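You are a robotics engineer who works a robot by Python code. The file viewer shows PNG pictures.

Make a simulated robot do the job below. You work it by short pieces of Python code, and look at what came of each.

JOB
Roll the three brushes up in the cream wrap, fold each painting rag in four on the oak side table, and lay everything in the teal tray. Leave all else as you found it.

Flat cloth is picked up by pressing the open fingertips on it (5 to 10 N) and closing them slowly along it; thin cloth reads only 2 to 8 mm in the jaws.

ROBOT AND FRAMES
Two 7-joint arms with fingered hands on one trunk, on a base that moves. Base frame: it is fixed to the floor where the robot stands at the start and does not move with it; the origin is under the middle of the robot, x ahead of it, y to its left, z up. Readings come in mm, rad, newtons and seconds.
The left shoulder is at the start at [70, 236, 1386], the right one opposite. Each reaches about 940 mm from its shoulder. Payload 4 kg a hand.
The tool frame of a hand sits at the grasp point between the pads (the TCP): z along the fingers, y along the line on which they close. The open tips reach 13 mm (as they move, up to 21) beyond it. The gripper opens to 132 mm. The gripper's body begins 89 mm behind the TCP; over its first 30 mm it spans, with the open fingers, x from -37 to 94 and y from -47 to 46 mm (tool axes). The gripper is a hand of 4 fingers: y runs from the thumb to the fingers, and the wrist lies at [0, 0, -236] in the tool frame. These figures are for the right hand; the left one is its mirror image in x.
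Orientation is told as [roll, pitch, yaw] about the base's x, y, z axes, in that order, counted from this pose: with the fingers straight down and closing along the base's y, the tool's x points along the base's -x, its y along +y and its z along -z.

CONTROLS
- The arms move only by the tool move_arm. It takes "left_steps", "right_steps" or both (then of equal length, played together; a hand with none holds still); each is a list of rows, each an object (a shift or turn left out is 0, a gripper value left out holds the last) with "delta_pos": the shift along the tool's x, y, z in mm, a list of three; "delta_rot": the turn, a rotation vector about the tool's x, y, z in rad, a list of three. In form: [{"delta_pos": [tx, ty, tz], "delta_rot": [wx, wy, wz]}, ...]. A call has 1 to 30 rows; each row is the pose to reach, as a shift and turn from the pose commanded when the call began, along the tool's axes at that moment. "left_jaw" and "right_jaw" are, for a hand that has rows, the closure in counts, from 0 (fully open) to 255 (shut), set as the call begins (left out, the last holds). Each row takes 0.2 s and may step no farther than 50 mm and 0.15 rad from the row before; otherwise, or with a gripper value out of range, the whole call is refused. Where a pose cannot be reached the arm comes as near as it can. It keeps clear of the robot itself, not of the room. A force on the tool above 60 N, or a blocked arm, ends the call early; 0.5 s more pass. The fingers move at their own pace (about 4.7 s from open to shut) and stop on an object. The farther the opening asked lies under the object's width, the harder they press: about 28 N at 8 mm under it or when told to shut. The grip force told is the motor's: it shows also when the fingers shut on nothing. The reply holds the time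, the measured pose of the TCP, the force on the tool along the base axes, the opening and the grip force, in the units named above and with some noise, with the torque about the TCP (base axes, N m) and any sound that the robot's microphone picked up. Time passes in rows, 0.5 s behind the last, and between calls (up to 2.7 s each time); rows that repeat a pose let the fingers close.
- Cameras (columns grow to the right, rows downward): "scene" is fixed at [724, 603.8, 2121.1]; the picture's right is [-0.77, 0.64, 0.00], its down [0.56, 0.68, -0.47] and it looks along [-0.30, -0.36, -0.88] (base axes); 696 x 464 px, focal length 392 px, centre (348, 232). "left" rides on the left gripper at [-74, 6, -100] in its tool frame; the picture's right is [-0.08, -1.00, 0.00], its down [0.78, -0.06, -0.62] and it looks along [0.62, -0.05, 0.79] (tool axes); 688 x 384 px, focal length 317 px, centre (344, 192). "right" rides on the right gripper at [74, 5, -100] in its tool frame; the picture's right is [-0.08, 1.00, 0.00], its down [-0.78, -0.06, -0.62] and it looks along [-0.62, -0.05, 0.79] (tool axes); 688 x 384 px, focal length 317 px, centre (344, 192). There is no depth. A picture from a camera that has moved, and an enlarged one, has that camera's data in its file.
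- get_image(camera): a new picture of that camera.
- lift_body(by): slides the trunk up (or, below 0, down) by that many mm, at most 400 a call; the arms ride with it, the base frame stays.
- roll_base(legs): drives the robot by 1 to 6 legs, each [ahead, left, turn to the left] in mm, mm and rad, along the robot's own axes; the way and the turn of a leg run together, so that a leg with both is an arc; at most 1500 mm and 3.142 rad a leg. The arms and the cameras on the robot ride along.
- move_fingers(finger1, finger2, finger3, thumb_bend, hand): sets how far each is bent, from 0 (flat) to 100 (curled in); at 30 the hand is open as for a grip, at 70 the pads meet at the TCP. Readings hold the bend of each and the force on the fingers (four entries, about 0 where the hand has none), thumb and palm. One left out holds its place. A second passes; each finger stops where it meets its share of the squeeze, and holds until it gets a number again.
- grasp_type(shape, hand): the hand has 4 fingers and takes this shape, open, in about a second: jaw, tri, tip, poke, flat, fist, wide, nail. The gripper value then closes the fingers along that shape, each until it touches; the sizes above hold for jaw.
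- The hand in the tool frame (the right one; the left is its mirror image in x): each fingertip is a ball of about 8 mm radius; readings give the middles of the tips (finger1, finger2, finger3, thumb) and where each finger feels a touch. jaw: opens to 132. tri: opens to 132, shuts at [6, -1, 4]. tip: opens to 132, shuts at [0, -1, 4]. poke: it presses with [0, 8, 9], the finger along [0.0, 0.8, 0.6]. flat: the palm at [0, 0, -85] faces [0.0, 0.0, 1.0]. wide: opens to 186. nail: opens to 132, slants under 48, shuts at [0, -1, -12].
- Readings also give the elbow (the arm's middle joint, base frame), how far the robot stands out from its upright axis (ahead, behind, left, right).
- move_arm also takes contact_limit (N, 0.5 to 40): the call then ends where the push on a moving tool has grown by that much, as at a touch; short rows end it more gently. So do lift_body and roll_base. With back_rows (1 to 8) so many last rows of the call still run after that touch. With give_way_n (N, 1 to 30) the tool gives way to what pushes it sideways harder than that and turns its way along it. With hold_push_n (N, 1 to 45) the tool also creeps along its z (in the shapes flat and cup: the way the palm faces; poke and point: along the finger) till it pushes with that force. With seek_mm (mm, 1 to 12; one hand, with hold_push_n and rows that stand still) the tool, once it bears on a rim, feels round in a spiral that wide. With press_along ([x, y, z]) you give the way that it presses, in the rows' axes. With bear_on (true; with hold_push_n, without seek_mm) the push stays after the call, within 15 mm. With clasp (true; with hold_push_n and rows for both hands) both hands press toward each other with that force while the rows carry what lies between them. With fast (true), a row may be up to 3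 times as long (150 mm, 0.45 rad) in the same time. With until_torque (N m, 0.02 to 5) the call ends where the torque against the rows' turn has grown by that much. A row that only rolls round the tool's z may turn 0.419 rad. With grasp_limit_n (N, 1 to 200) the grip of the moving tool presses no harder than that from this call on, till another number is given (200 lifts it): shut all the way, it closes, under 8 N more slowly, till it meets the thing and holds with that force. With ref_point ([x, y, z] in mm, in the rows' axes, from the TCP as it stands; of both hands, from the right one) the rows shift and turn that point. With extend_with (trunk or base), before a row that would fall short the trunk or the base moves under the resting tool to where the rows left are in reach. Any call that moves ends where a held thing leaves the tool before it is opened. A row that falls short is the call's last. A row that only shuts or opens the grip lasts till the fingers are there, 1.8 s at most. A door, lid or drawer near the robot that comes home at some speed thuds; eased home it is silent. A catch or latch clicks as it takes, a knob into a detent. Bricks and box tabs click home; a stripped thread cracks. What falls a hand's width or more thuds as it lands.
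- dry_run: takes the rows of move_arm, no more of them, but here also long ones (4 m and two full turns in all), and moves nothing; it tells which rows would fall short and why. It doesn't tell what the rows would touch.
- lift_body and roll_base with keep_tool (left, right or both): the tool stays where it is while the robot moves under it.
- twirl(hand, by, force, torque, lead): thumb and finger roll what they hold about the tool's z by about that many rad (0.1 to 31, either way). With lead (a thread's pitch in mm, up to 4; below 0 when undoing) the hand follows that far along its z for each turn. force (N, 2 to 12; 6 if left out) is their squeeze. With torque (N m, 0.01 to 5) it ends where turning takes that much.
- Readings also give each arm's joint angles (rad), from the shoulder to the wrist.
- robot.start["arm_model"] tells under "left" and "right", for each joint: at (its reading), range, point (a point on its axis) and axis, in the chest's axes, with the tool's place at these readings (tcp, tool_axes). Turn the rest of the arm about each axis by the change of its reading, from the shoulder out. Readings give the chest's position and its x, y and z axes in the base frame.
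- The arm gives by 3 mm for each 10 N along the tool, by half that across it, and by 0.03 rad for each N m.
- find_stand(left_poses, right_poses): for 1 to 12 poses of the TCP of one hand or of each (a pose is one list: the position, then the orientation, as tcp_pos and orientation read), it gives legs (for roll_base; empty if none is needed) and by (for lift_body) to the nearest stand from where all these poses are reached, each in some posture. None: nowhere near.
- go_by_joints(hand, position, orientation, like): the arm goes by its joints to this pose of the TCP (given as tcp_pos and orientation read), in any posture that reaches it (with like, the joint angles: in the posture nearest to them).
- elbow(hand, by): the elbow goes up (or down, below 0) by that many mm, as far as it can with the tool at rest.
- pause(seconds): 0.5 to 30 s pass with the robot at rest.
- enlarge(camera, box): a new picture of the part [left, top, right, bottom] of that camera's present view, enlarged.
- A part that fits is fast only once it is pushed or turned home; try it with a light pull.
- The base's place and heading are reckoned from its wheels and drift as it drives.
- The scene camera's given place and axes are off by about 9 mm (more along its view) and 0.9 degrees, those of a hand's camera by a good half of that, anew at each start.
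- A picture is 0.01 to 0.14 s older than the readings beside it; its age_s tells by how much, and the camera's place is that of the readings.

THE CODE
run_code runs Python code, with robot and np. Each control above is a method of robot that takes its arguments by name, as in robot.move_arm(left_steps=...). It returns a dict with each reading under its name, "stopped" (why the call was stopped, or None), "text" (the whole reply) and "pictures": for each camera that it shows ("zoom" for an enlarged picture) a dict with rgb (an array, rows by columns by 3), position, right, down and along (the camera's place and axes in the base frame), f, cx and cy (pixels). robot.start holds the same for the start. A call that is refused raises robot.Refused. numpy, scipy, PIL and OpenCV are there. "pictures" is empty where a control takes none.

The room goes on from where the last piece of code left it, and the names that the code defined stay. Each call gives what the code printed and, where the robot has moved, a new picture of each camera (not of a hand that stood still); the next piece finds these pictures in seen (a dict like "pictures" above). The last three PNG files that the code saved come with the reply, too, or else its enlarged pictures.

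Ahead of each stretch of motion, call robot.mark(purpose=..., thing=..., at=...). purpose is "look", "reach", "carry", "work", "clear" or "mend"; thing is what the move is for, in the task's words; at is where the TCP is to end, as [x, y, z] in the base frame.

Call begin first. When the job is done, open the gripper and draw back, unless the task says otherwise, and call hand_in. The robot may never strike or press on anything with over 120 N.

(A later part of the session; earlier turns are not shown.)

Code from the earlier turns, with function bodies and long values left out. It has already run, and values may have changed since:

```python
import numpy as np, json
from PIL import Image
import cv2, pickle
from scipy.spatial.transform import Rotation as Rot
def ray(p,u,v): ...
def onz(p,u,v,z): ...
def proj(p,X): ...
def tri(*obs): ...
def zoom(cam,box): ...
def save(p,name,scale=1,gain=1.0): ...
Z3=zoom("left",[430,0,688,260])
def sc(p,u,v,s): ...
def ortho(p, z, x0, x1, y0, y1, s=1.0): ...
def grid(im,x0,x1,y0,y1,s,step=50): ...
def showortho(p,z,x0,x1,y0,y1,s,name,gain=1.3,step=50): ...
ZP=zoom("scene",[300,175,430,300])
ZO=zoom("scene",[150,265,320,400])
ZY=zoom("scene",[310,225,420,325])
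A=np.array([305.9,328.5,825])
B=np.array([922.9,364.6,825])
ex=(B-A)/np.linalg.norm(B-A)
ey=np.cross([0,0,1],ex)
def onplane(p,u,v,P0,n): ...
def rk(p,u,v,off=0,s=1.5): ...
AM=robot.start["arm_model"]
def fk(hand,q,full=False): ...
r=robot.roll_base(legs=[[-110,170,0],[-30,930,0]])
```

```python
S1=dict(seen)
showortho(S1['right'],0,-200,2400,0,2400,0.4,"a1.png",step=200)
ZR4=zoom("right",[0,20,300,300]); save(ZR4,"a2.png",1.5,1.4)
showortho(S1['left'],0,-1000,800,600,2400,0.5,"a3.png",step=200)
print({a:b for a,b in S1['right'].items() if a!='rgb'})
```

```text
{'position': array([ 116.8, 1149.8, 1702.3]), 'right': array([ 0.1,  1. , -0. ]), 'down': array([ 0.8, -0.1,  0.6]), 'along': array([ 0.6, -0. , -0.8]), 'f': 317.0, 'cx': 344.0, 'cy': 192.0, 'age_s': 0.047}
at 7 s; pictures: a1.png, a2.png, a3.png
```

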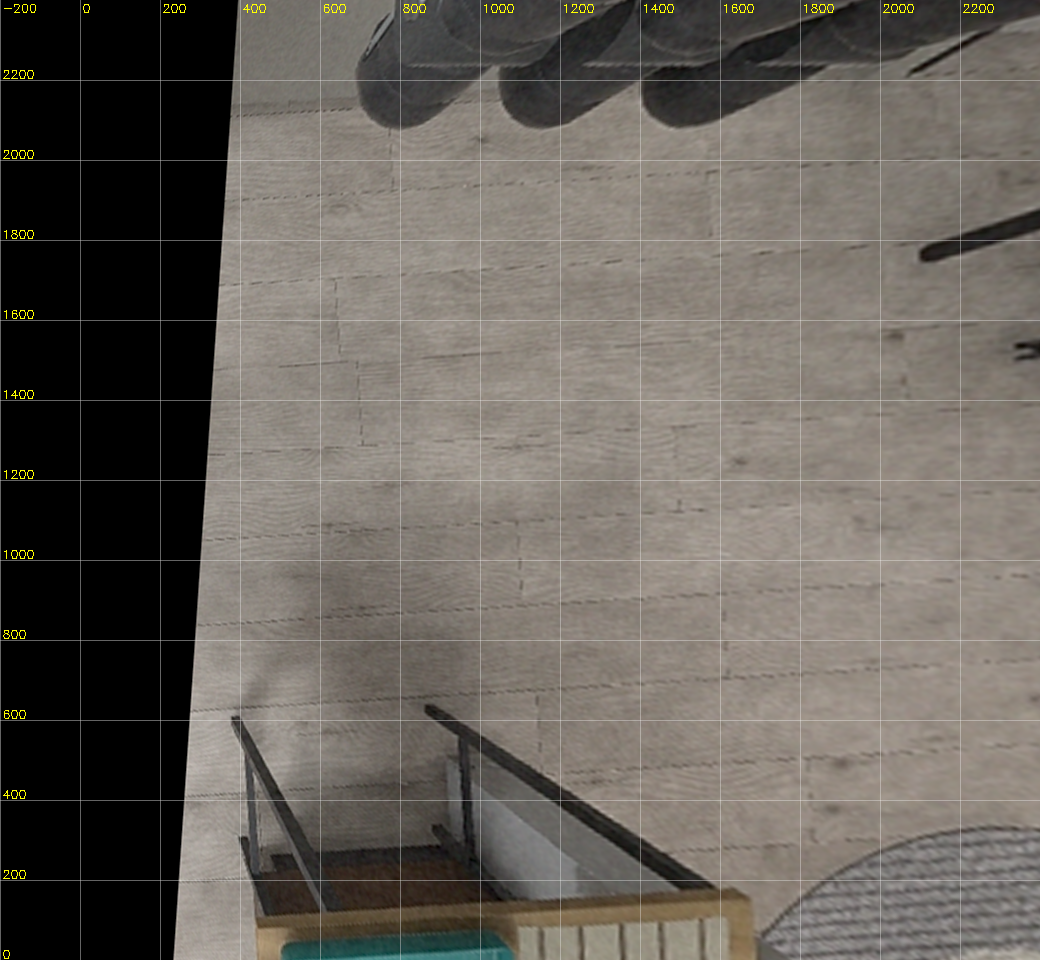

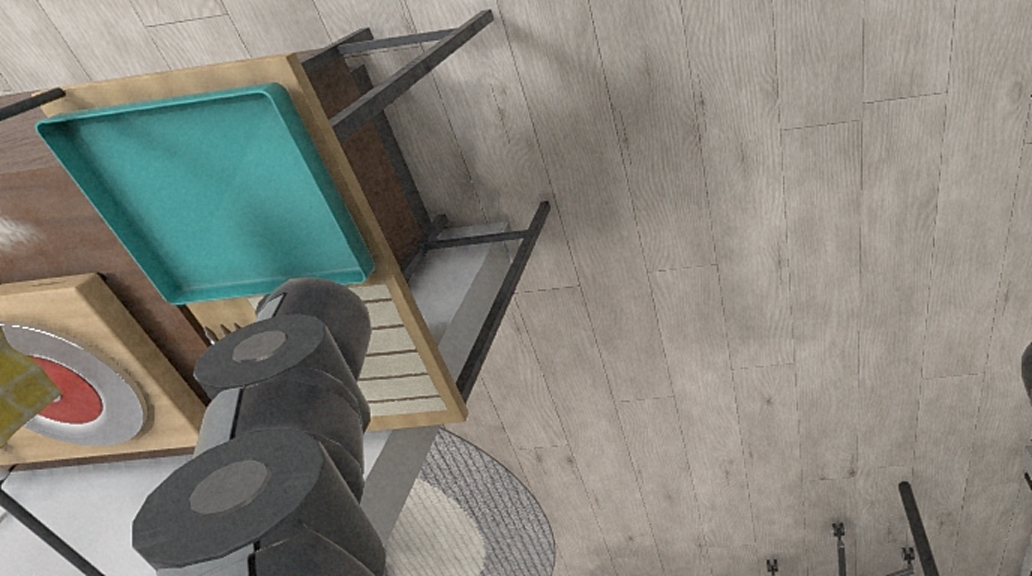

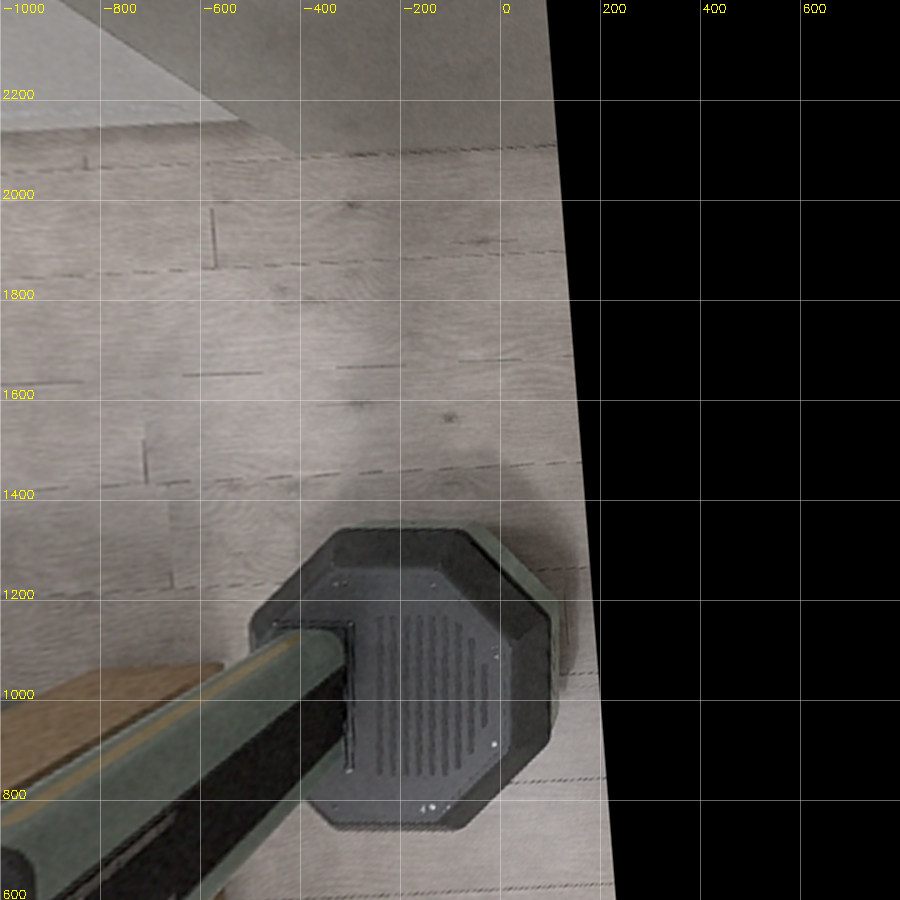

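```python
from scipy.optimize import least_squares
np.set_printoptions(precision=2,suppress=True,linewidth=160)
def axes0(h):
    m=AM[h];R=np.eye(3);out=[]
    for i in range(7):
        a=np.array(m['axis'][i]);out.append(R@a);R=R@Rot.from_rotvec(a*(0-m['at'][i])).as_matrix()
    return np.array(out)
print(axes0('left'));print(axes0('right'))
def ik(hand,P,T,q0=None,w=0.02,qref=None):
    lo,hi=np.array(AM[hand]['range']).T
    if q0 is None:q0=np.zeros(7)+0.3
    q0=np.clip(q0,lo+1e-3,hi-1e-3)
    if qref is None:qref=q0
    def f(q):
        p,R=fk(hand,q)
        return np.r_[(p-P)/100,Rot.from_matrix(R@T.T).as_rotvec()*2,w*(q-qref)]
    s=least_squares(f,q0,bounds=(lo,hi),max_nfev=60)
    p,R=fk(hand,s.x)
    return s.x,np.linalg.norm(p-P),np.linalg.norm(Rot.from_matrix(R@T.T).as_rotvec())
def Tzy(z,y):
    z=np.array(z,float);z/=np.linalg.norm(z);y=np.array(y,float);y=y-z*(y@z);y/=np.linalg.norm(y)
    return np.stack([np.cross(y,z),y,z],1)
rng=np.random.default_rng(0)
def allik(hand,P,T,n=14):
    lo,hi=np.array(AM[hand]['range']).T; out=[]
    for k in range(n):
        q,e,er=ik(hand,np.array(P,float),T,rng.uniform(lo,hi)*0.8,w=0.01,qref=(lo+hi)/2)
        if e<3 and er<0.02 and not any(np.abs(q-o).max()<0.3 for o in out): out.append(q)
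    return out
for name,P,T in [("down, fingers far",[420,100,-450],Tzy([0,0,-1],[1,0,0])),("down, fingers near",[420,100,-450],Tzy([0,0,-1],[-1,0,0])),("down fingers far, brushes",[680,60,-400],Tzy([0,0,-1],[1,0,0])),
                 ("horizontal fingers up",[660,80,100],Tzy([1,0,0],[0,0,1])),("horizontal fingers down",[660,80,100],Tzy([1,0,0],[0,0,-1]))]:
    print(name)
    for q in allik('left',P,T): print('  ',q,'elbow',fk('left',q,True)[2][3].round())
```

```text
[[ 0. -1. -0.]
 [ 1. -0.  0.]
 [-0. -0.  1.]
 [-0. -1. -0.]
 [ 1. -0.  0.]
 [-0. -1. -0.]
 [-0. -0.  1.]]
[[ 0. -1. -0.]
 [-1.  0. -0.]
 [ 0.  0. -1.]
 [ 0. -1. -0.]
 [-1. -0. -0.]
 [ 0. -1. -0.]
 [ 0.  0. -1.]]
down, fingers far
   [ 1.25  0.5  -1.61  1.88 -1.47 -0.33  2.94] elbow [ 369.  374. -101.]
   [ 0.01 -0.01 -0.36  2.01  0.   -2.01  0.36] elbow [ 102.  221. -346.]
   [ 1.94  0.1  -2.57  1.99 -0.58  0.02 -3.  ] elbow [400. 250. 101.]
down, fingers near
   [ 1.25  0.5  -1.61  1.88 -1.47 -0.33 -0.2 ] elbow [ 369.  374. -101.]
down fingers far, brushes
   [ 1.51 -0.21 -2.24  0.37 -1.24  0.58  2.27] elbow [400. 138. -38.]
   [ 0.82 -0.21 -0.21  0.93  0.1  -1.78  0.2 ] elbow [ 336.  157. -207.]
   [ 0.98 -0.18  0.02  0.65 -1.   -1.7   1.14] elbow [ 368.  172. -163.]
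   [ 1.27 -0.13 -0.42  0.2  -1.27 -1.19  1.49] elbow [403. 178. -73.]
   [ 1.49 -0.32  2.21  0.31  1.25  0.59 -1.68] elbow [402. 148. -44.]
   [ 1.35 -0.38  0.47  0.03  1.24 -1.   -0.92] elbow [393. 119. -45.]
horizontal fingers up
   [ 1.23  0.51 -0.98  2.11  0.22 -1.51  0.84] elbow [370. 382. -86.]
   [ 0.86 -0.32 -0.5   2.03  1.41 -1.01 -1.16] elbow [ 332.  109. -189.]
horizontal fingers down
   [ 1.41  0.42 -1.31  2.03  1.47 -1.53  3.  ] elbow [394. 347. -43.]
   [ 0.83 -0.4  -0.44  2.04  1.35 -0.97  1.94] elbow [ 318.   86. -190.]
   [ 1.17  0.35 -0.62  2.07 -0.99 -1.53 -1.45] elbow [ 382.  337. -105.]
   [ 2.13  0.46 -1.67  2.02 -1.47 -1.05 -0.02] elbow [343. 360. 172.]
at 7 s; pictures: none, as the robot has not moved
```

```python
ZBr=zoom("scene",[245,345,345,420]); save(ZBr,"a1.png",2,1.5)
showortho(ZBr,841,640,900,290,430,4,"a2.png",1.5,step=20)
ZT=zoom("right",[0,30,240,240]); save(ZT,"a3.png",1.5,1.4)
print(ZBr['f'])
```

```text
2428.2
at 7 s; pictures: a1.png, a2.png, a3.png
```

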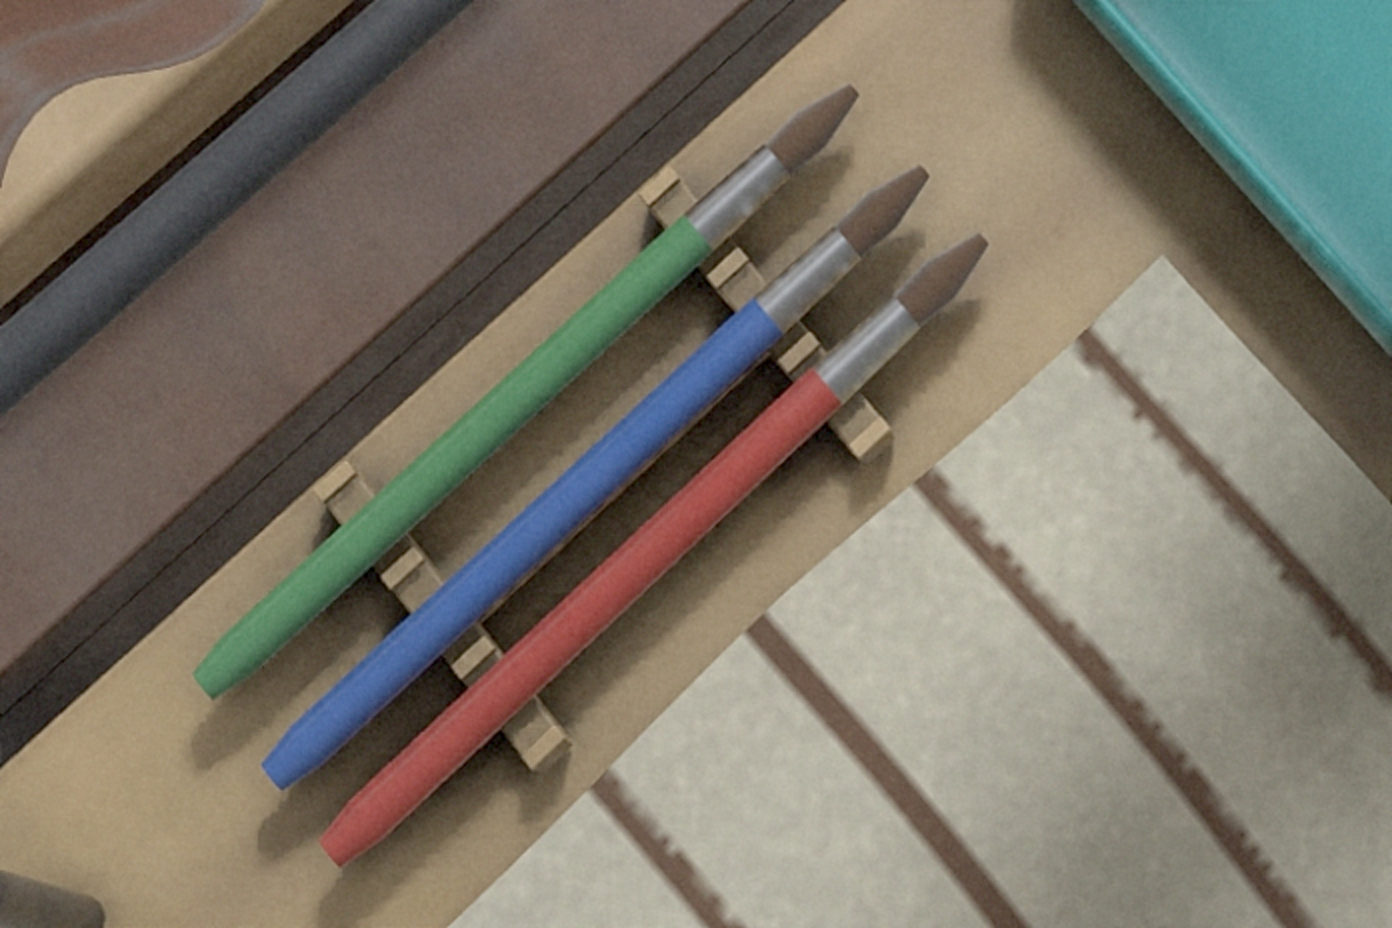

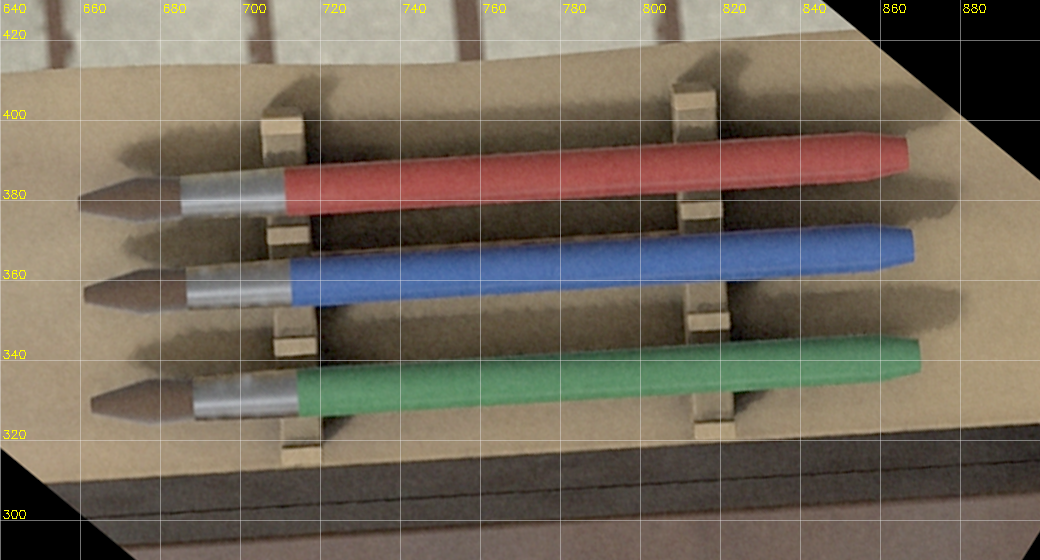

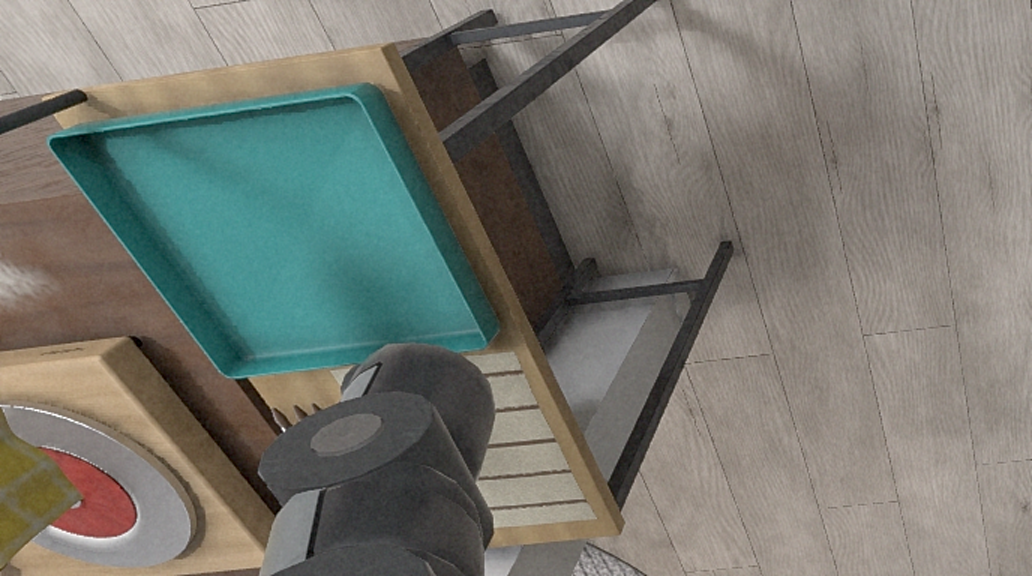

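```python
PSI=0.0585
def pose_chest(hand,a,b,z,pitch,stand,zc,yaw=0):
    # pitch: tool z elevation, 0 = level pointing at the rack, -90 = down; fingers near/below
    P=np.array([stand[1]-b,a-stand[0],z-zc])
    p=np.radians(pitch); zt=np.array([np.cos(p),0,np.sin(p)]); yt=np.array([np.sin(p),0,-np.cos(p)])
    T=Rot.from_euler('z',yaw,degrees=True).as_matrix()@Tzy(zt,yt)
    return P,T
def margin(hand,q):
    lo,hi=np.array(AM[hand]['range']).T; return np.minimum(q-lo,hi-q).min()
def bestik(hand,P,T,qref=np.array([0.8,0.4,-0.9,1.5,-0.7,-0.7,-1.2])):
    lo,hi=np.array(AM[hand]['range']).T
    def f(q):
        p,R=fk(hand,q)
        m=np.minimum(q-lo,hi-q)
        return np.r_[(p-P)/20,Rot.from_matrix(R@T.T).as_rotvec()*10,0.03*(q-qref),0.5*np.maximum(0,0.4-m)]
    s=least_squares(f,qref,bounds=(lo,hi),max_nfev=80); p,R=fk(hand,s.x)
    return s.x,np.linalg.norm(p-P),np.linalg.norm(Rot.from_matrix(R@T.T).as_rotvec())
keys=[('left','brush',460,-15,841,-90),('left','place',460,235,835,-90),('left','edge',535,280,833,-90),('right','edge',385,280,833,-90),('left','lean',535,200,850,-120),('right','lean',385,200,850,-120),
      ('left','roll0',535,230,880,-15),('right','roll0',385,230,880,-15),('right','roll1',385,60,860,-15),
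      ('left','purple',240,0,1345,30),('right','purple',80,0,1345,30),('left','yellow',240,0,1120,30),('right','yellow',80,0,1120,30),('left','orange',525,0,1345,30),('right','orange',365,0,1345,30),
      ('left','hang',545,270,1090,-50),('right','hang',385,270,1090,-50),('right','tray',155,60,850,-90)]
for stand,zc in [((400,660),1330),((400,740),1300)]:
    print(stand,zc)
    for h,n,a,b,z,p in keys:
        P,T=pose_chest(h,a,b,z,p,stand,zc); q,e,er=bestik(h,P,T)
        el=fk(h,q,True)[2][3]
        print(f"  {h:5} {n:7} e={e:5.1f} {er:.2f} m={margin(h,q):.2f}",q,'elbow abz',np.array([el[1]+stand[0],stand[1]-el[0],el[2]+zc]).round())
```

```text
(400, 660) 1330
  left  brush   e=  0.0 0.00 m=0.28 [ 0.99 -0.12 -0.27  0.43 -0.82 -1.34 -2.08] elbow abz [ 583.  289. 1169.]
  left  place   e=  0.0 0.00 m=0.39 [ 1.48  0.29 -2.06  1.77 -1.07 -0.18 -0.11] elbow abz [ 706.  255. 1285.]
  left  edge    e=  0.0 0.00 m=0.39 [ 1.46  0.52 -2.09  2.   -1.07 -0.31 -0.15] elbow abz [ 784.  283. 1281.]
  right edge    e=  0.0 0.00 m=0.39 [ 1.48  0.14 -2.09  1.82 -1.07 -0.21  0.07] elbow abz [ 140.  248. 1283.]
  left  lean    e=  0.0 0.00 m=0.28 [ 1.52  0.16 -2.28  1.16 -1.18  0.68 -0.61] elbow abz [ 667.  248. 1295.]
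  right lean    e=  0.1 0.00 m=0.26 [ 1.48 -0.14 -2.3   0.92 -1.17  0.81 -0.5 ] elbow abz [ 234.  256. 1278.]
  left  roll0   e=  1.1 0.01 m=0.00 [ 1.24  0.24 -2.57  2.02 -0.58 -2.01 -0.04] elbow abz [ 700.  279. 1195.]
  right roll0   e=  0.1 0.00 m=0.00 [ 1.07  0.1  -2.28  1.85 -0.61 -2.01 -0.27] elbow abz [ 151.  298. 1145.]
  right roll1   e=  0.0 0.00 m=0.33 [ 0.41  0.21 -1.43  1.37  1.13 -0.58 -2.65] elbow abz [ 122.  452. 1014.]
  left  purple  e=  0.1 0.00 m=0.19 [ 1.89 -0.22 -2.12  1.47 -0.33 -1.77 -0.71] elbow abz [ 533.  271. 1419.]
  right purple  e=  0.0 0.00 m=0.40 [ 0.3   0.79 -0.38  2.07  0.56 -0.27 -2.6 ] elbow abz [ -75.  491. 1096.]
  left  yellow  e=  3.0 0.02 m=0.00 [ 0.6  -0.4  -1.26  0.69  1.31  0.16 -2.7 ] elbow abz [ 471.  410. 1083.]
  right yellow  e=  0.0 0.00 m=0.52 [ 0.19  0.68 -0.69  1.62  0.89  0.22 -2.48] elbow abz [ -39.  515. 1056.]
  left  orange  e=  0.2 0.00 m=0.03 [ 0.84  0.55 -1.22  1.99  1.2  -0.46 -2.97] elbow abz [ 792.  354. 1133.]
  right orange  e=  0.1 0.00 m=0.14 [ 2.01  0.2  -2.22  1.92 -0.68 -1.87 -0.27] elbow abz [ 118.  273. 1460.]
  left  hang    e= 37.9 0.19 m=0.00 [ 2.09  0.27 -1.96  2.51 -1.47 -0.26  0.69] elbow abz [ 697.  291. 1492.]
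  right hang    e= 17.5 0.10 m=0.00 [ 0.53  0.37 -1.14  2.51 -0.   -2.01 -1.97] elbow abz [  64.  412. 1049.]
  right tray    e=  0.0 0.00 m=0.39 [ 1.5   0.49 -2.04  1.21 -1.08  0.11 -0.81] elbow abz [  23.  276. 1293.]
(400, 740) 1300
  left  brush   e= 16.0 0.09 m=0.13 [ 1.15 -0.22 -0.11  0.19 -0.03 -1.26 -2.87] elbow abz [ 554.  352. 1191.]
  left  place   e=  0.0 0.00 m=0.39 [ 1.56  0.24 -2.06  1.55 -1.08  0.   -0.26] elbow abz [ 690.  330. 1283.]
  left  edge    e=  0.0 0.00 m=0.39 [ 1.56  0.48 -2.07  1.81 -1.08 -0.12 -0.28] elbow abz [ 771.  353. 1284.]
  right edge    e=  0.0 0.00 m=0.39 [ 1.56  0.14 -2.07  1.63 -1.08 -0.04 -0.09] elbow abz [ 142.  326. 1282.]
  left  lean    e=  2.1 0.02 m=0.00 [ 1.5  -0.09 -2.57  0.65 -1.27  1.07 -0.88] elbow abz [ 584.  332. 1249.]
  right lean    e=  7.7 0.07 m=0.00 [ 1.5  -0.28 -2.57  0.61 -1.11  1.12 -0.59] elbow abz [ 274.  347. 1250.]
  left  roll0   e=  0.1 0.00 m=0.12 [ 0.12  0.58 -1.26  1.94  1.18 -0.48 -2.88] elbow abz [801. 628. 998.]
  right roll0   e=  0.1 0.00 m=0.18 [ 1.21  0.14 -2.22  1.82 -0.68 -1.82 -0.26] elbow abz [ 139.  354. 1161.]
  right roll1   e=  0.0 0.00 m=0.40 [ 1.06  0.19 -2.17  1.29  0.83 -1.15 -1.74] elbow abz [ 123.  379. 1117.]
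  left  purple  e=  0.1 0.00 m=0.15 [ 1.65 -0.25 -2.21  1.    1.09 -1.34 -2.02] elbow abz [ 523.  343. 1310.]
  right purple  e=  0.0 0.00 m=0.55 [ 0.66  0.81 -0.66  1.8   0.58 -0.29 -2.45] elbow abz [ -76.  498. 1116.]
  left  yellow  e=  4.6 0.04 m=0.00 [ 1.19 -0.4  -2.57  0.51  0.97 -1.3  -1.62] elbow abz [ 482.  392. 1162.]
  right yellow  e=  0.0 0.00 m=0.61 [ 0.45  0.63 -0.8   1.41  0.85  0.16 -2.39] elbow abz [ -23.  524. 1046.]
  left  orange  e=  0.0 0.00 m=0.34 [ 1.11  0.54 -1.36  1.72  1.11 -0.57 -2.66] elbow abz [ 786.  389. 1169.]
  right orange  e=  0.1 0.00 m=0.23 [ 1.16  0.29 -1.43  1.56  1.21 -0.6  -2.78] elbow abz [  93.  359. 1167.]
  left  hang    e=  3.7 0.02 m=0.00 [ 2.25  0.49 -2.1   2.51 -1.25 -0.42  0.39] elbow abz [ 772.  414. 1489.]
  right hang    e=  8.9 0.08 m=0.00 [ 0.52  0.22 -0.89  2.36 -0.   -2.01 -2.23] elbow abz [ 111.  484. 1012.]
  right tray    e=  0.0 0.00 m=0.37 [ 1.51  0.22 -2.18  0.69 -1.1   0.42 -0.98] elbow abz [ 111.  331. 1261.]
at 7 s; pictures: none, as the robot has not moved
```

```python
R0=np.diag([-1.,1,-1])
def ori2R(o): return Rot.from_euler('xyz',o).as_matrix()@R0
def R2ori(R): return Rot.from_matrix(R@R0.T).as_euler('xyz')
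ST=dict(r)
def upd(r):
    ST.update({k:v for k,v in r.items() if k!='pictures'}); return r
def cur(h): return np.array(ST[h+'_tcp_pos'],float), ori2R(ST[h+'_orientation'])
def Rz(t): return Rot.from_euler('z',t).as_matrix()
def rob2base(P,T):
    x,y,hd=ST['robot x, y, heading']; return np.array([x,y,0])+Rz(hd)@P, Rz(hd)@T
STAND=(480,670)
tg={}
for h,a,b,z in [('left',630,300,1000),('right',440,210,1000)]:
    P,T=pose_chest(h,a,b,z,-90,STAND,1386); q,e,er=bestik(h,P,T,np.array([1.3,0.35,-1.8,1.7,-1.07,-0.3,-0.3]))
    el=fk(h,q,True)[2][3]
    print(h,q,e,er,'elbow abz',np.array([el[1]+STAND[0],STAND[1]-el[0],el[2]+1386]).round())
    q0=np.array(ST[h+'_joint angles'])
    for s in np.linspace(0,1,7):
        tcp,Tt,pts=fk(h,q0+(q-q0)*s,True); print('    ',(tcp+[0,0,1386]).round(),(pts[3]+[0,0,1386]).round(),Tt[:,2])
    Pb,Tb=rob2base(P+[0,0,1386],T); tg[h]=(Pb,Tb,q); print(Pb,R2ori(Tb))
```

```text
left [ 1.83  0.56 -2.17  2.26 -1.08 -0.1   0.03] 0.053318999561319684 0.0002787085046815077 elbow abz [ 877.  302. 1450.]
     [ 408.  487. 1505.] [ 154.  321. 1713.] [ 0. -0. -1.]
     [ 213.  680. 1419.] [ 190.  350. 1691.] [-0.13  0.03 -0.99]
     [-126.  687. 1533.] [ 223.  362. 1671.] [-0.58  0.22 -0.79]
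     [-261.  351. 1800.] [ 265.  363. 1643.] [-0.97 -0.14 -0.19]
     [  38.  -84. 1825.] [ 313.  363. 1597.] [-0.55 -0.83  0.07]
     [ 395. -173. 1414.] [ 353.  373. 1529.] [ 0.08 -0.85 -0.53]
     [ 370.  150. 1000.] [ 368.  397. 1450.] [-0.  0. -1.]
[ 227.75 1251.27 1000.  ] [0.   0.   1.57]
right [ 1.79  0.22 -2.09  1.82 -1.07  0.1  -0.  ] 0.0009468347385905149 1.072056482378115e-05 elbow abz [ 194.  263. 1445.]
     [ 325.   38. 1603.] [ 198. -241. 1709.] [-0. -0. -1.]
     [ 332.   98. 1544.] [ 250. -248. 1682.] [-0.37  0.21 -0.91]
     [ 374.  153. 1476.] [ 297. -256. 1647.] [-0.48  0.44 -0.76]
     [ 432.  176. 1370.] [ 337. -263. 1604.] [-0.39  0.58 -0.71]
     [ 475.  148. 1234.] [ 370. -271. 1556.] [-0.23  0.55 -0.8 ]
     [ 482.   70. 1098.] [ 393. -278. 1502.] [-0.1   0.33 -0.94]
     [ 460.  -40. 1000.] [ 407. -286. 1445.] [-0.  0. -1.]
[ 317.94 1061.36 1000.  ] [0.   0.   1.57]
at 7 s; pictures: none, as the robot has not moved
```

```python
def brief(r,hs=('left','right')):
    if r.get('stopped'): print('STOPPED:',r['stopped'])
    for h in hs:
        if h+'_tcp_pos' in r:
            print(h,'t',r['time_s'],'pos',r[h+'_tcp_pos'],'ori',r[h+'_orientation'],'F',r[h+'_contact_force'],'w',r[h+'_width'],'g',r[h+'_grasp_force'],'q',r[h+'_joint angles'],'el',r[h+'_elbow'])
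robot.mark(purpose="reach",thing="the three brushes",at=tg['right'][0].round().tolist())
for h in ('right','left'):
    Pb,Tb,q=tg[h]
    try:
        r=upd(robot.go_by_joints(hand=h,position=Pb.tolist(),orientation=R2ori(Tb).tolist(),like=q.tolist())); brief(r,[h])
    except robot.Refused as e: print(h,'refused',e)
print(r['text'])
```

```text
right t 11.8 pos [318.2, 1061.8, 999.6] ori [0.002, -0.005, 1.573] F [0.2, 0.1, 0.2] w 131.7 g 0.1 q [1.773, 0.243, -2.058, 1.841, -1.093, 0.077, -0.002] el [268.0, 809.1, 1440.9]
left t 24.2 pos [227.1, 1251.3, 999.9] ori [0.002, 0.004, 1.572] F [-0.1, 0.1, 0.0] w 131.7 g 0.1 q [1.792, 0.581, -2.114, 2.276, -1.126, -0.122, 0.044] el [226.1, 1505.1, 1438.0]
time_s: 24.2
left_tcp_pos: [227.1, 1251.3, 999.9]
left_orientation: [0.002, 0.004, 1.572]
left_contact_force: [-0.1, 0.1, 0.0]
left_ft_torque: [-0.02, 0.0, 0.0]
left_width: 131.7
left_grasp_force: 0.1
left_shape: jaw
left_bend: [30.0, 30.0, 30.0, 30.0]
left_finger forces: [0.1, 0.0, 0.0, 0.0, 0.1, 0.0]
left_fingertips: [[-23.4, 73.7, 4.0], [-0.4, 74.7, 5.1], [22.7, 73.9, 4.5], [0.0, -75.9, 4.4]]
left_joint angles: [1.792, 0.581, -2.114, 2.276, -1.126, -0.122, 0.044]
left_elbow: [226.1, 1505.1, 1438.0]
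right_tcp_pos: [318.0, 1061.0, 1000.1]
right_orientation: [0.0, 0.0, 1.572]
right_contact_force: [0.2, 0.2, 0.0]
right_ft_torque: [-0.04, 0.03, 0.0]
right_width: 131.7
right_grasp_force: 0.0
right_shape: jaw
right_bend: [30.0, 30.0, 30.0, 30.0]
right_finger forces: [0.0, 0.0, 0.0, 0.1, 0.0, 0.0]
right_fingertips: [[23.4, 73.8, 4.9], [-0.6, 73.1, 4.8], [-23.7, 74.4, 4.6], [1.1, -75.1, 4.3]]
right_joint angles: [1.773, 0.239, -2.059, 1.841, -1.096, 0.072, 0.005]
right_elbow: [268.0, 810.8, 1442.0]
trunk travel left (down, up): [-866.0, 74.0]
robot x, y, heading: [-142.1, 1100.9, 0.001]
stands out: [550.0, 290.0, 480.0, 360.0]
chest position: [-138.1, 1100.6, 1387.1]
chest axes: [[1.0, 0.0039, -0.0036], [-0.0039, 1.0, -0.0005], [0.0036, 0.0006, 1.0]]
at 24 s; pictures: scene, right, left
```

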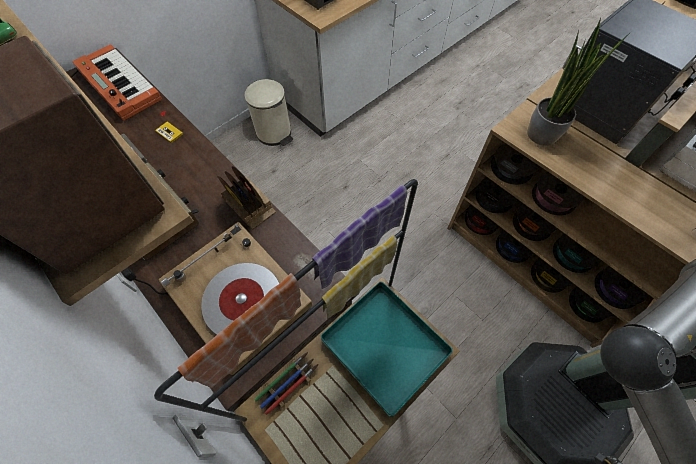

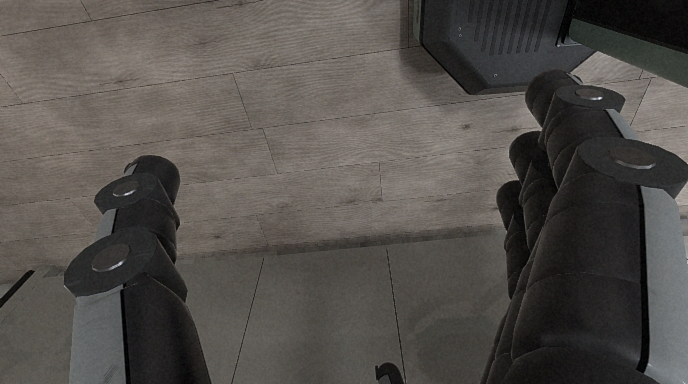

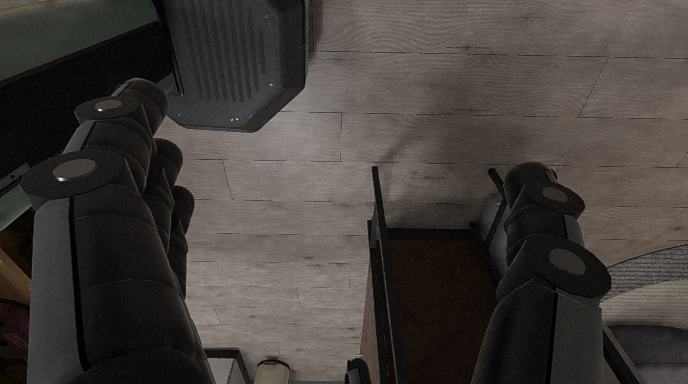

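```python
A0=np.array([307.,315,0]); EX=np.array([np.cos(PSI),np.sin(PSI),0]); EY=np.array([-np.sin(PSI),np.cos(PSI),0]); EZ=np.array([0,0,1.])
RT=np.stack([EX,EY,EZ],1)
def T2B(p): return A0+RT@np.array(p,float)
def B2T(p): return RT.T@(np.array(p,float)-A0)
def leg(frm,to):
    th=to[2]-frm[2]; D=Rz(-frm[2])[:2,:2]@(np.array(to[:2])-np.array(frm[:2]))
    if abs(th)<1e-6: return [float(D[0]),float(D[1]),0.]
    V=np.array([[np.sin(th),-(1-np.cos(th))],[1-np.cos(th),np.sin(th)]])/th
    u=np.linalg.solve(V,D); return [float(u[0]),float(u[1]),float(th)]
HD=PSI-np.pi/2
p0=ST['robot x, y, heading']; p1=[*T2B([480,900,0])[:2],HD]; p2=[*T2B([480,690,0])[:2],HD]
legs=[leg(p0,p1),leg(p1,p2)]; print(legs)
robot.mark(purpose="reach",thing="the three brushes",at=T2B([440,230,1000]).round().tolist())
r=upd(robot.roll_base(legs=legs)); brief(r); print(r['robot x, y, heading'],B2T([*r['robot x, y, heading'][:2],0]),HD)
```

```text
[[596.1738668357534, 774.6742069975937, -1.5132963267948965], [209.99999999999997, 3.486831496836841e-14, 0.0]]
left t 30.9 pos [923.9, 678.3, 1000.8] ori [0.0, 0.003, 0.061] F [-0.4, -0.1, -0.2] w 131.7 g 0.2 q [1.792, 0.581, -2.114, 2.278, -1.126, -0.122, 0.045] el [1178.0, 693.0, 1439.0]
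right t 30.9 pos [739.5, 577.2, 1001.1] ori [-0.002, -0.001, 0.061] F [0.3, -0.1, -0.2] w 131.7 g 0.0 q [1.773, 0.239, -2.059, 1.845, -1.096, 0.072, 0.005] el [487.1, 610.0, 1442.1]
[748.3, 1039.2, -1.514] [482.89 697.16   0.  ] -1.5122963267948966
at 31 s; pictures: scene, right, left
```

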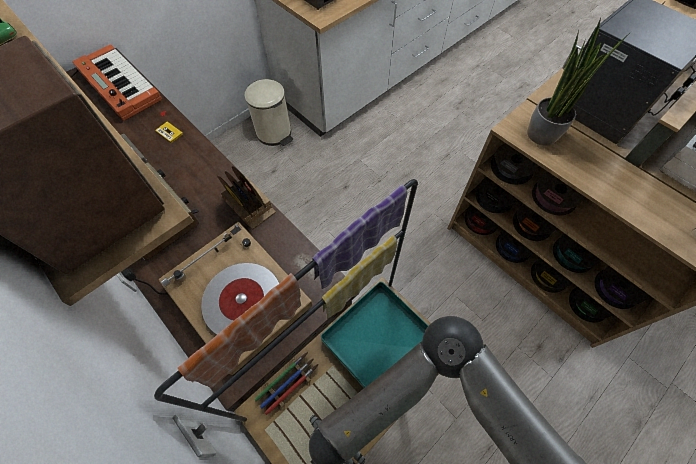

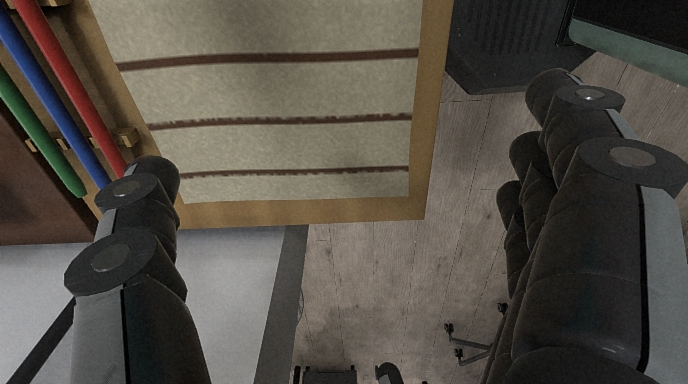

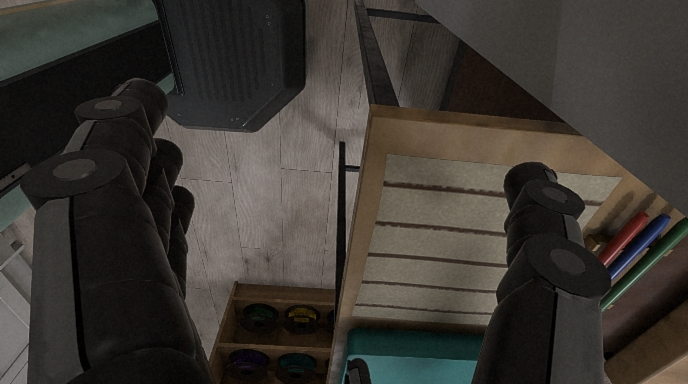

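```python
S2=dict(seen)
ZL=zoom("left",[344,60,688,340]); ZRr=zoom("right",[0,0,460,260])
save(ZL,"a1.png",2,1.6); save(ZRr,"a2.png",2,1.4)
def orthoT(p,z,a0,a1,b0,b1,s):
    # view as the robot sees it: columns = -a (robot's right), rows = +b (toward the robot)
    As=np.arange(a1,a0,-1/s); Bs=np.arange(b0,b1,1/s)
    Aa,Bb=np.meshgrid(As,Bs); P=A0+Aa[...,None]*EX+Bb[...,None]*EY+z*EZ-np.array(p['position'])
    w=P@np.array(p['along']); U=p['cx']+p['f']*(P@np.array(p['right']))/w; V=p['cy']+p['f']*(P@np.array(p['down']))/w
    U[w<=1]=-10
    return cv2.remap(p['rgb'],U.astype(np.float32),V.astype(np.float32),cv2.INTER_CUBIC)
def showT(p,z,name=None,box=(280,660,-60,340),s=2,gain=1.4,step=20):
    a0,a1,b0,b1=box; im=orthoT(p,z,a0,a1,b0,b1,s); im=np.clip(255*(im/255.)**(1/gain),0,255).astype(np.uint8); ov=im.copy()
    for a in range(int(np.ceil(a0/step))*step,int(a1)+1,step):
        c=int(round((a1-a)*s)); cv2.line(ov,(c,0),(c,im.shape[0]),(255,255,255) if a%100 else (0,255,255),1)
    for b in range(int(np.ceil(b0/step))*step,int(b1)+1,step):
        c=int(round((b-b0)*s)); cv2.line(ov,(0,c),(im.shape[1],c),(255,255,255) if b%100 else (0,255,255),1)
    im=cv2.addWeighted(ov,.25,im,.75,0)
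    for a in range(int(np.ceil(a0/step))*step,int(a1)+1,step): cv2.putText(im,str(a),(int((a1-a)*s)-11,12),0,.36,(255,255,0),1)
    for b in range(int(np.ceil(b0/step))*step,int(b1)+1,step): cv2.putText(im,str(b),(2,int((b-b0)*s)+4),0,.36,(255,255,0),1)
    if name: Image.fromarray(im).save(name)
    return im
Image.fromarray(np.hstack([showT(S2['left'],825),showT(S2['right'],825)])).save("a3.png")
```

```text
at 31 s; pictures: a1.png, a2.png, a3.png
```

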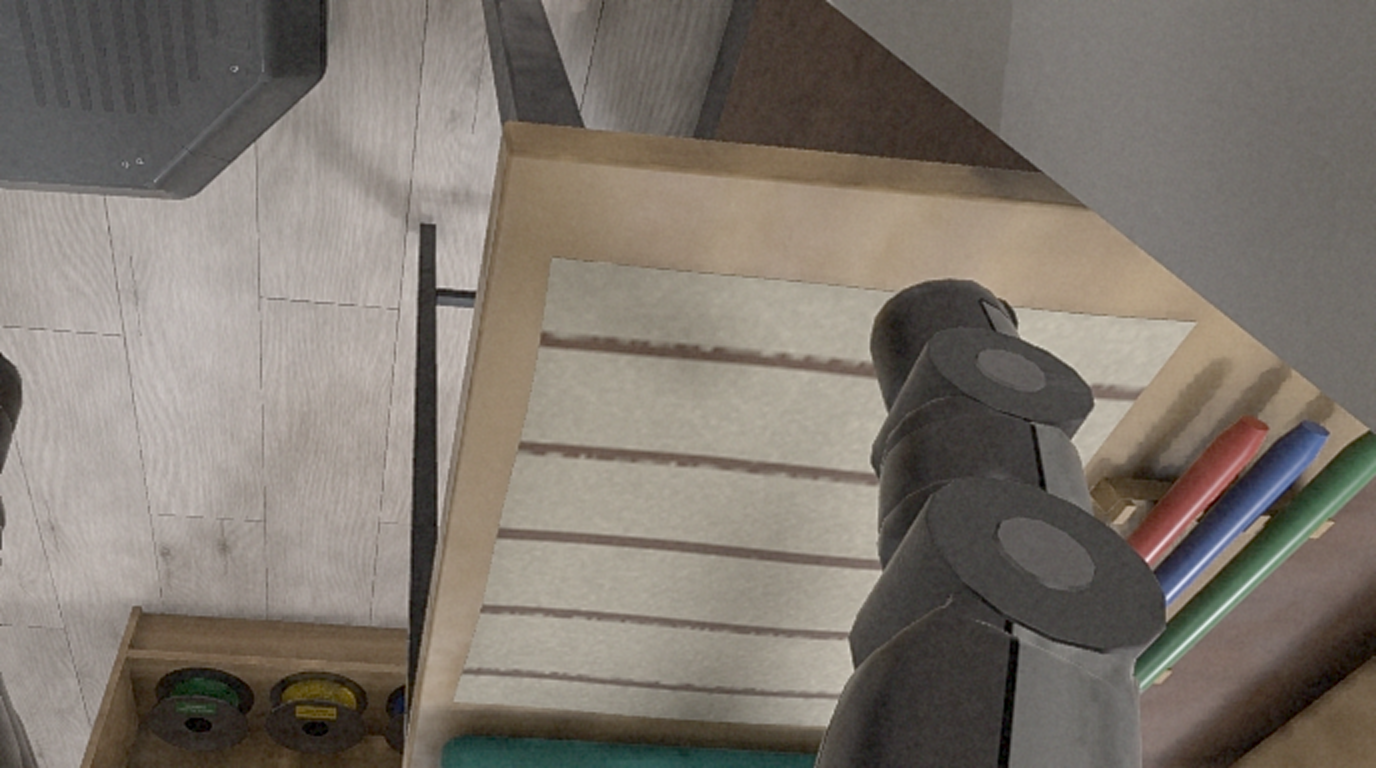

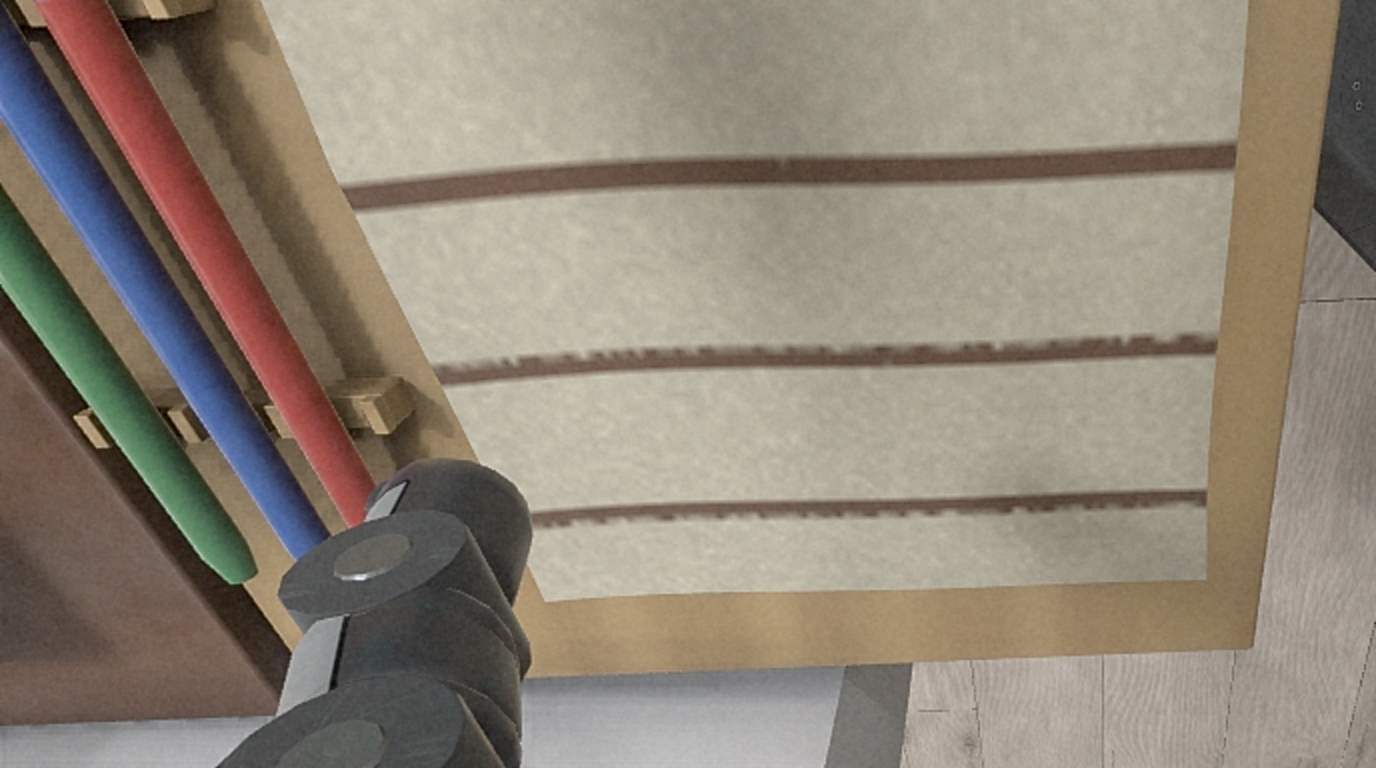

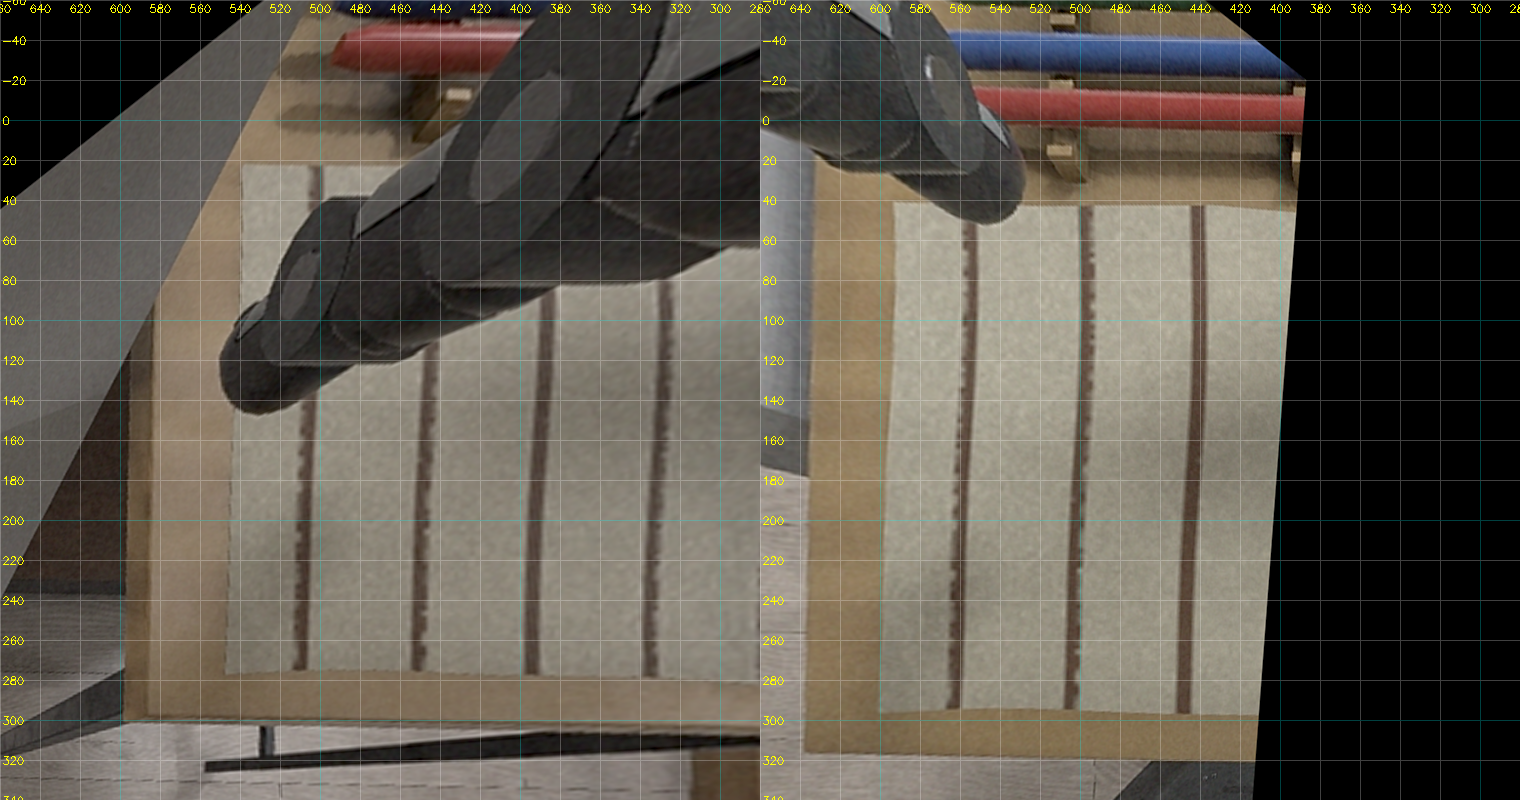

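```python
def triT(*obs):
    X,e=tri(*obs); return B2T(X).round(1),e
L=lambda u,v:sc(ZL,u,v,2); Rr=lambda u,v:sc(ZRr,u,v,2)
for n,l,rr in [("wrap front corner",(552,257),(1206,579)),("wrap back corner",(1196,322),(546,602)),("table corner",(508,153),(1252,648)),("stripe1 front",(541,339),(1207,497)),("stripe2 front",(520,447),(1216,346)),("stripe3 front",(498,535),(1235,155)),("tooth",(1123,516),(375,413))]:
    print(n,triT(L(*l),Rr(*rr)))
```

```text
wrap front corner (array([569.9, 286.4, 863.6]), [2.2, 2.2])
wrap back corner (array([563.5,  68. , 864. ]), [1.4, 1.4])
table corner (array([603.1, 304.5, 862.3]), [1.9, 1.9])
stripe1 front (array([537.5, 284.9, 863.6]), [2.4, 2.4])
stripe2 front (array([487.4, 284.8, 864.4]), [2.3, 2.3])
stripe3 front (array([438. , 286.6, 865.1]), [2.1, 2.1])
tooth (array([484.5,  56.1, 877.5]), [2.2, 2.2])
at 31 s; pictures: none, as the robot has not moved
```

```python
corner=T2B([603.1,304.5,0])
PSI=0.036; EX=np.array([np.cos(PSI),np.sin(PSI),0]); EY=np.array([-np.sin(PSI),np.cos(PSI),0]); RT=np.stack([EX,EY,EZ],1)
A0=corner-RT@np.array([603,304.5,0]); print(A0)
def overlay_tips(p,h,scale=2,gain=2.0,rad=8):
    P,R=cur(h); im=np.clip(255*(p['rgb']/255.)**(1/gain),0,255).astype(np.uint8); im=cv2.resize(im,None,fx=scale,fy=scale,interpolation=cv2.INTER_CUBIC)
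    for t in ST[h+'_fingertips']:
        X=P+R@np.array(t); d=X-p['position']; n=d/np.linalg.norm(d); e1=np.cross(n,[0.3,0.5,0.8]); e1/=np.linalg.norm(e1); e2=np.cross(n,e1)
        pts=np.array([proj(p,X+rad*(e1*np.cos(s)+e2*np.sin(s))) for s in np.linspace(0,6.29,40)])
        cv2.polylines(im,[((pts+.5)*scale-.5).round().astype(np.int32)],True,(255,0,0),1)
    return im
a=[overlay_tips(zoom('right',b),'right',1) for b in ([90,140,210,210],[470,55,650,215])]
b=[overlay_tips(zoom('left',b),'left',1) for b in ([478,145,598,215],[38,65,218,225])]
Image.fromarray(np.vstack([np.hstack(a),np.hstack(b)])).save('a1.png')
print(B2T(S2['left']['position']),B2T(S2['right']['position']))
for u,v in [(827,0),(1090,208),(1375,432)]: 
    print('wall edge',[B2T(onz(*L(u,v),z)) for z in (1000,900,800,700,500,300)])
```

```text
[299.62 328.23   0.  ]
[ 710.32  335.62 1100.6 ] [ 374.43  236.24 1102.1 ]
wall edge [array([ 686.9,  289.4, 1000. ]), array([663.61, 243.45, 900.  ]), array([640.32, 197.5 , 800.  ]), array([617.03, 151.56, 700.  ]), array([570.45,  59.67, 500.  ]), array([523.88, -32.23, 300.  ])]
wall edge [array([ 665.57,  245.82, 1000.  ]), array([621.07, 156.56, 900.  ]), array([576.58,  67.29, 800.  ]), array([532.09, -21.97, 700.  ]), array([ 443.11, -200.49,  500.  ]), array([ 354.12, -379.02,  300.  ])]
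wall edge [array([ 633.07,  179.09, 1000.  ]), array([556.27,  23.5 , 900.  ]), array([ 479.48, -132.08,  800.  ]), array([ 402.68, -287.67,  700.  ]), array([ 249.09, -598.85,  500.  ]), array([  95.5 , -910.03,  300.  ])]
at 31 s; pictures: a1.png
```

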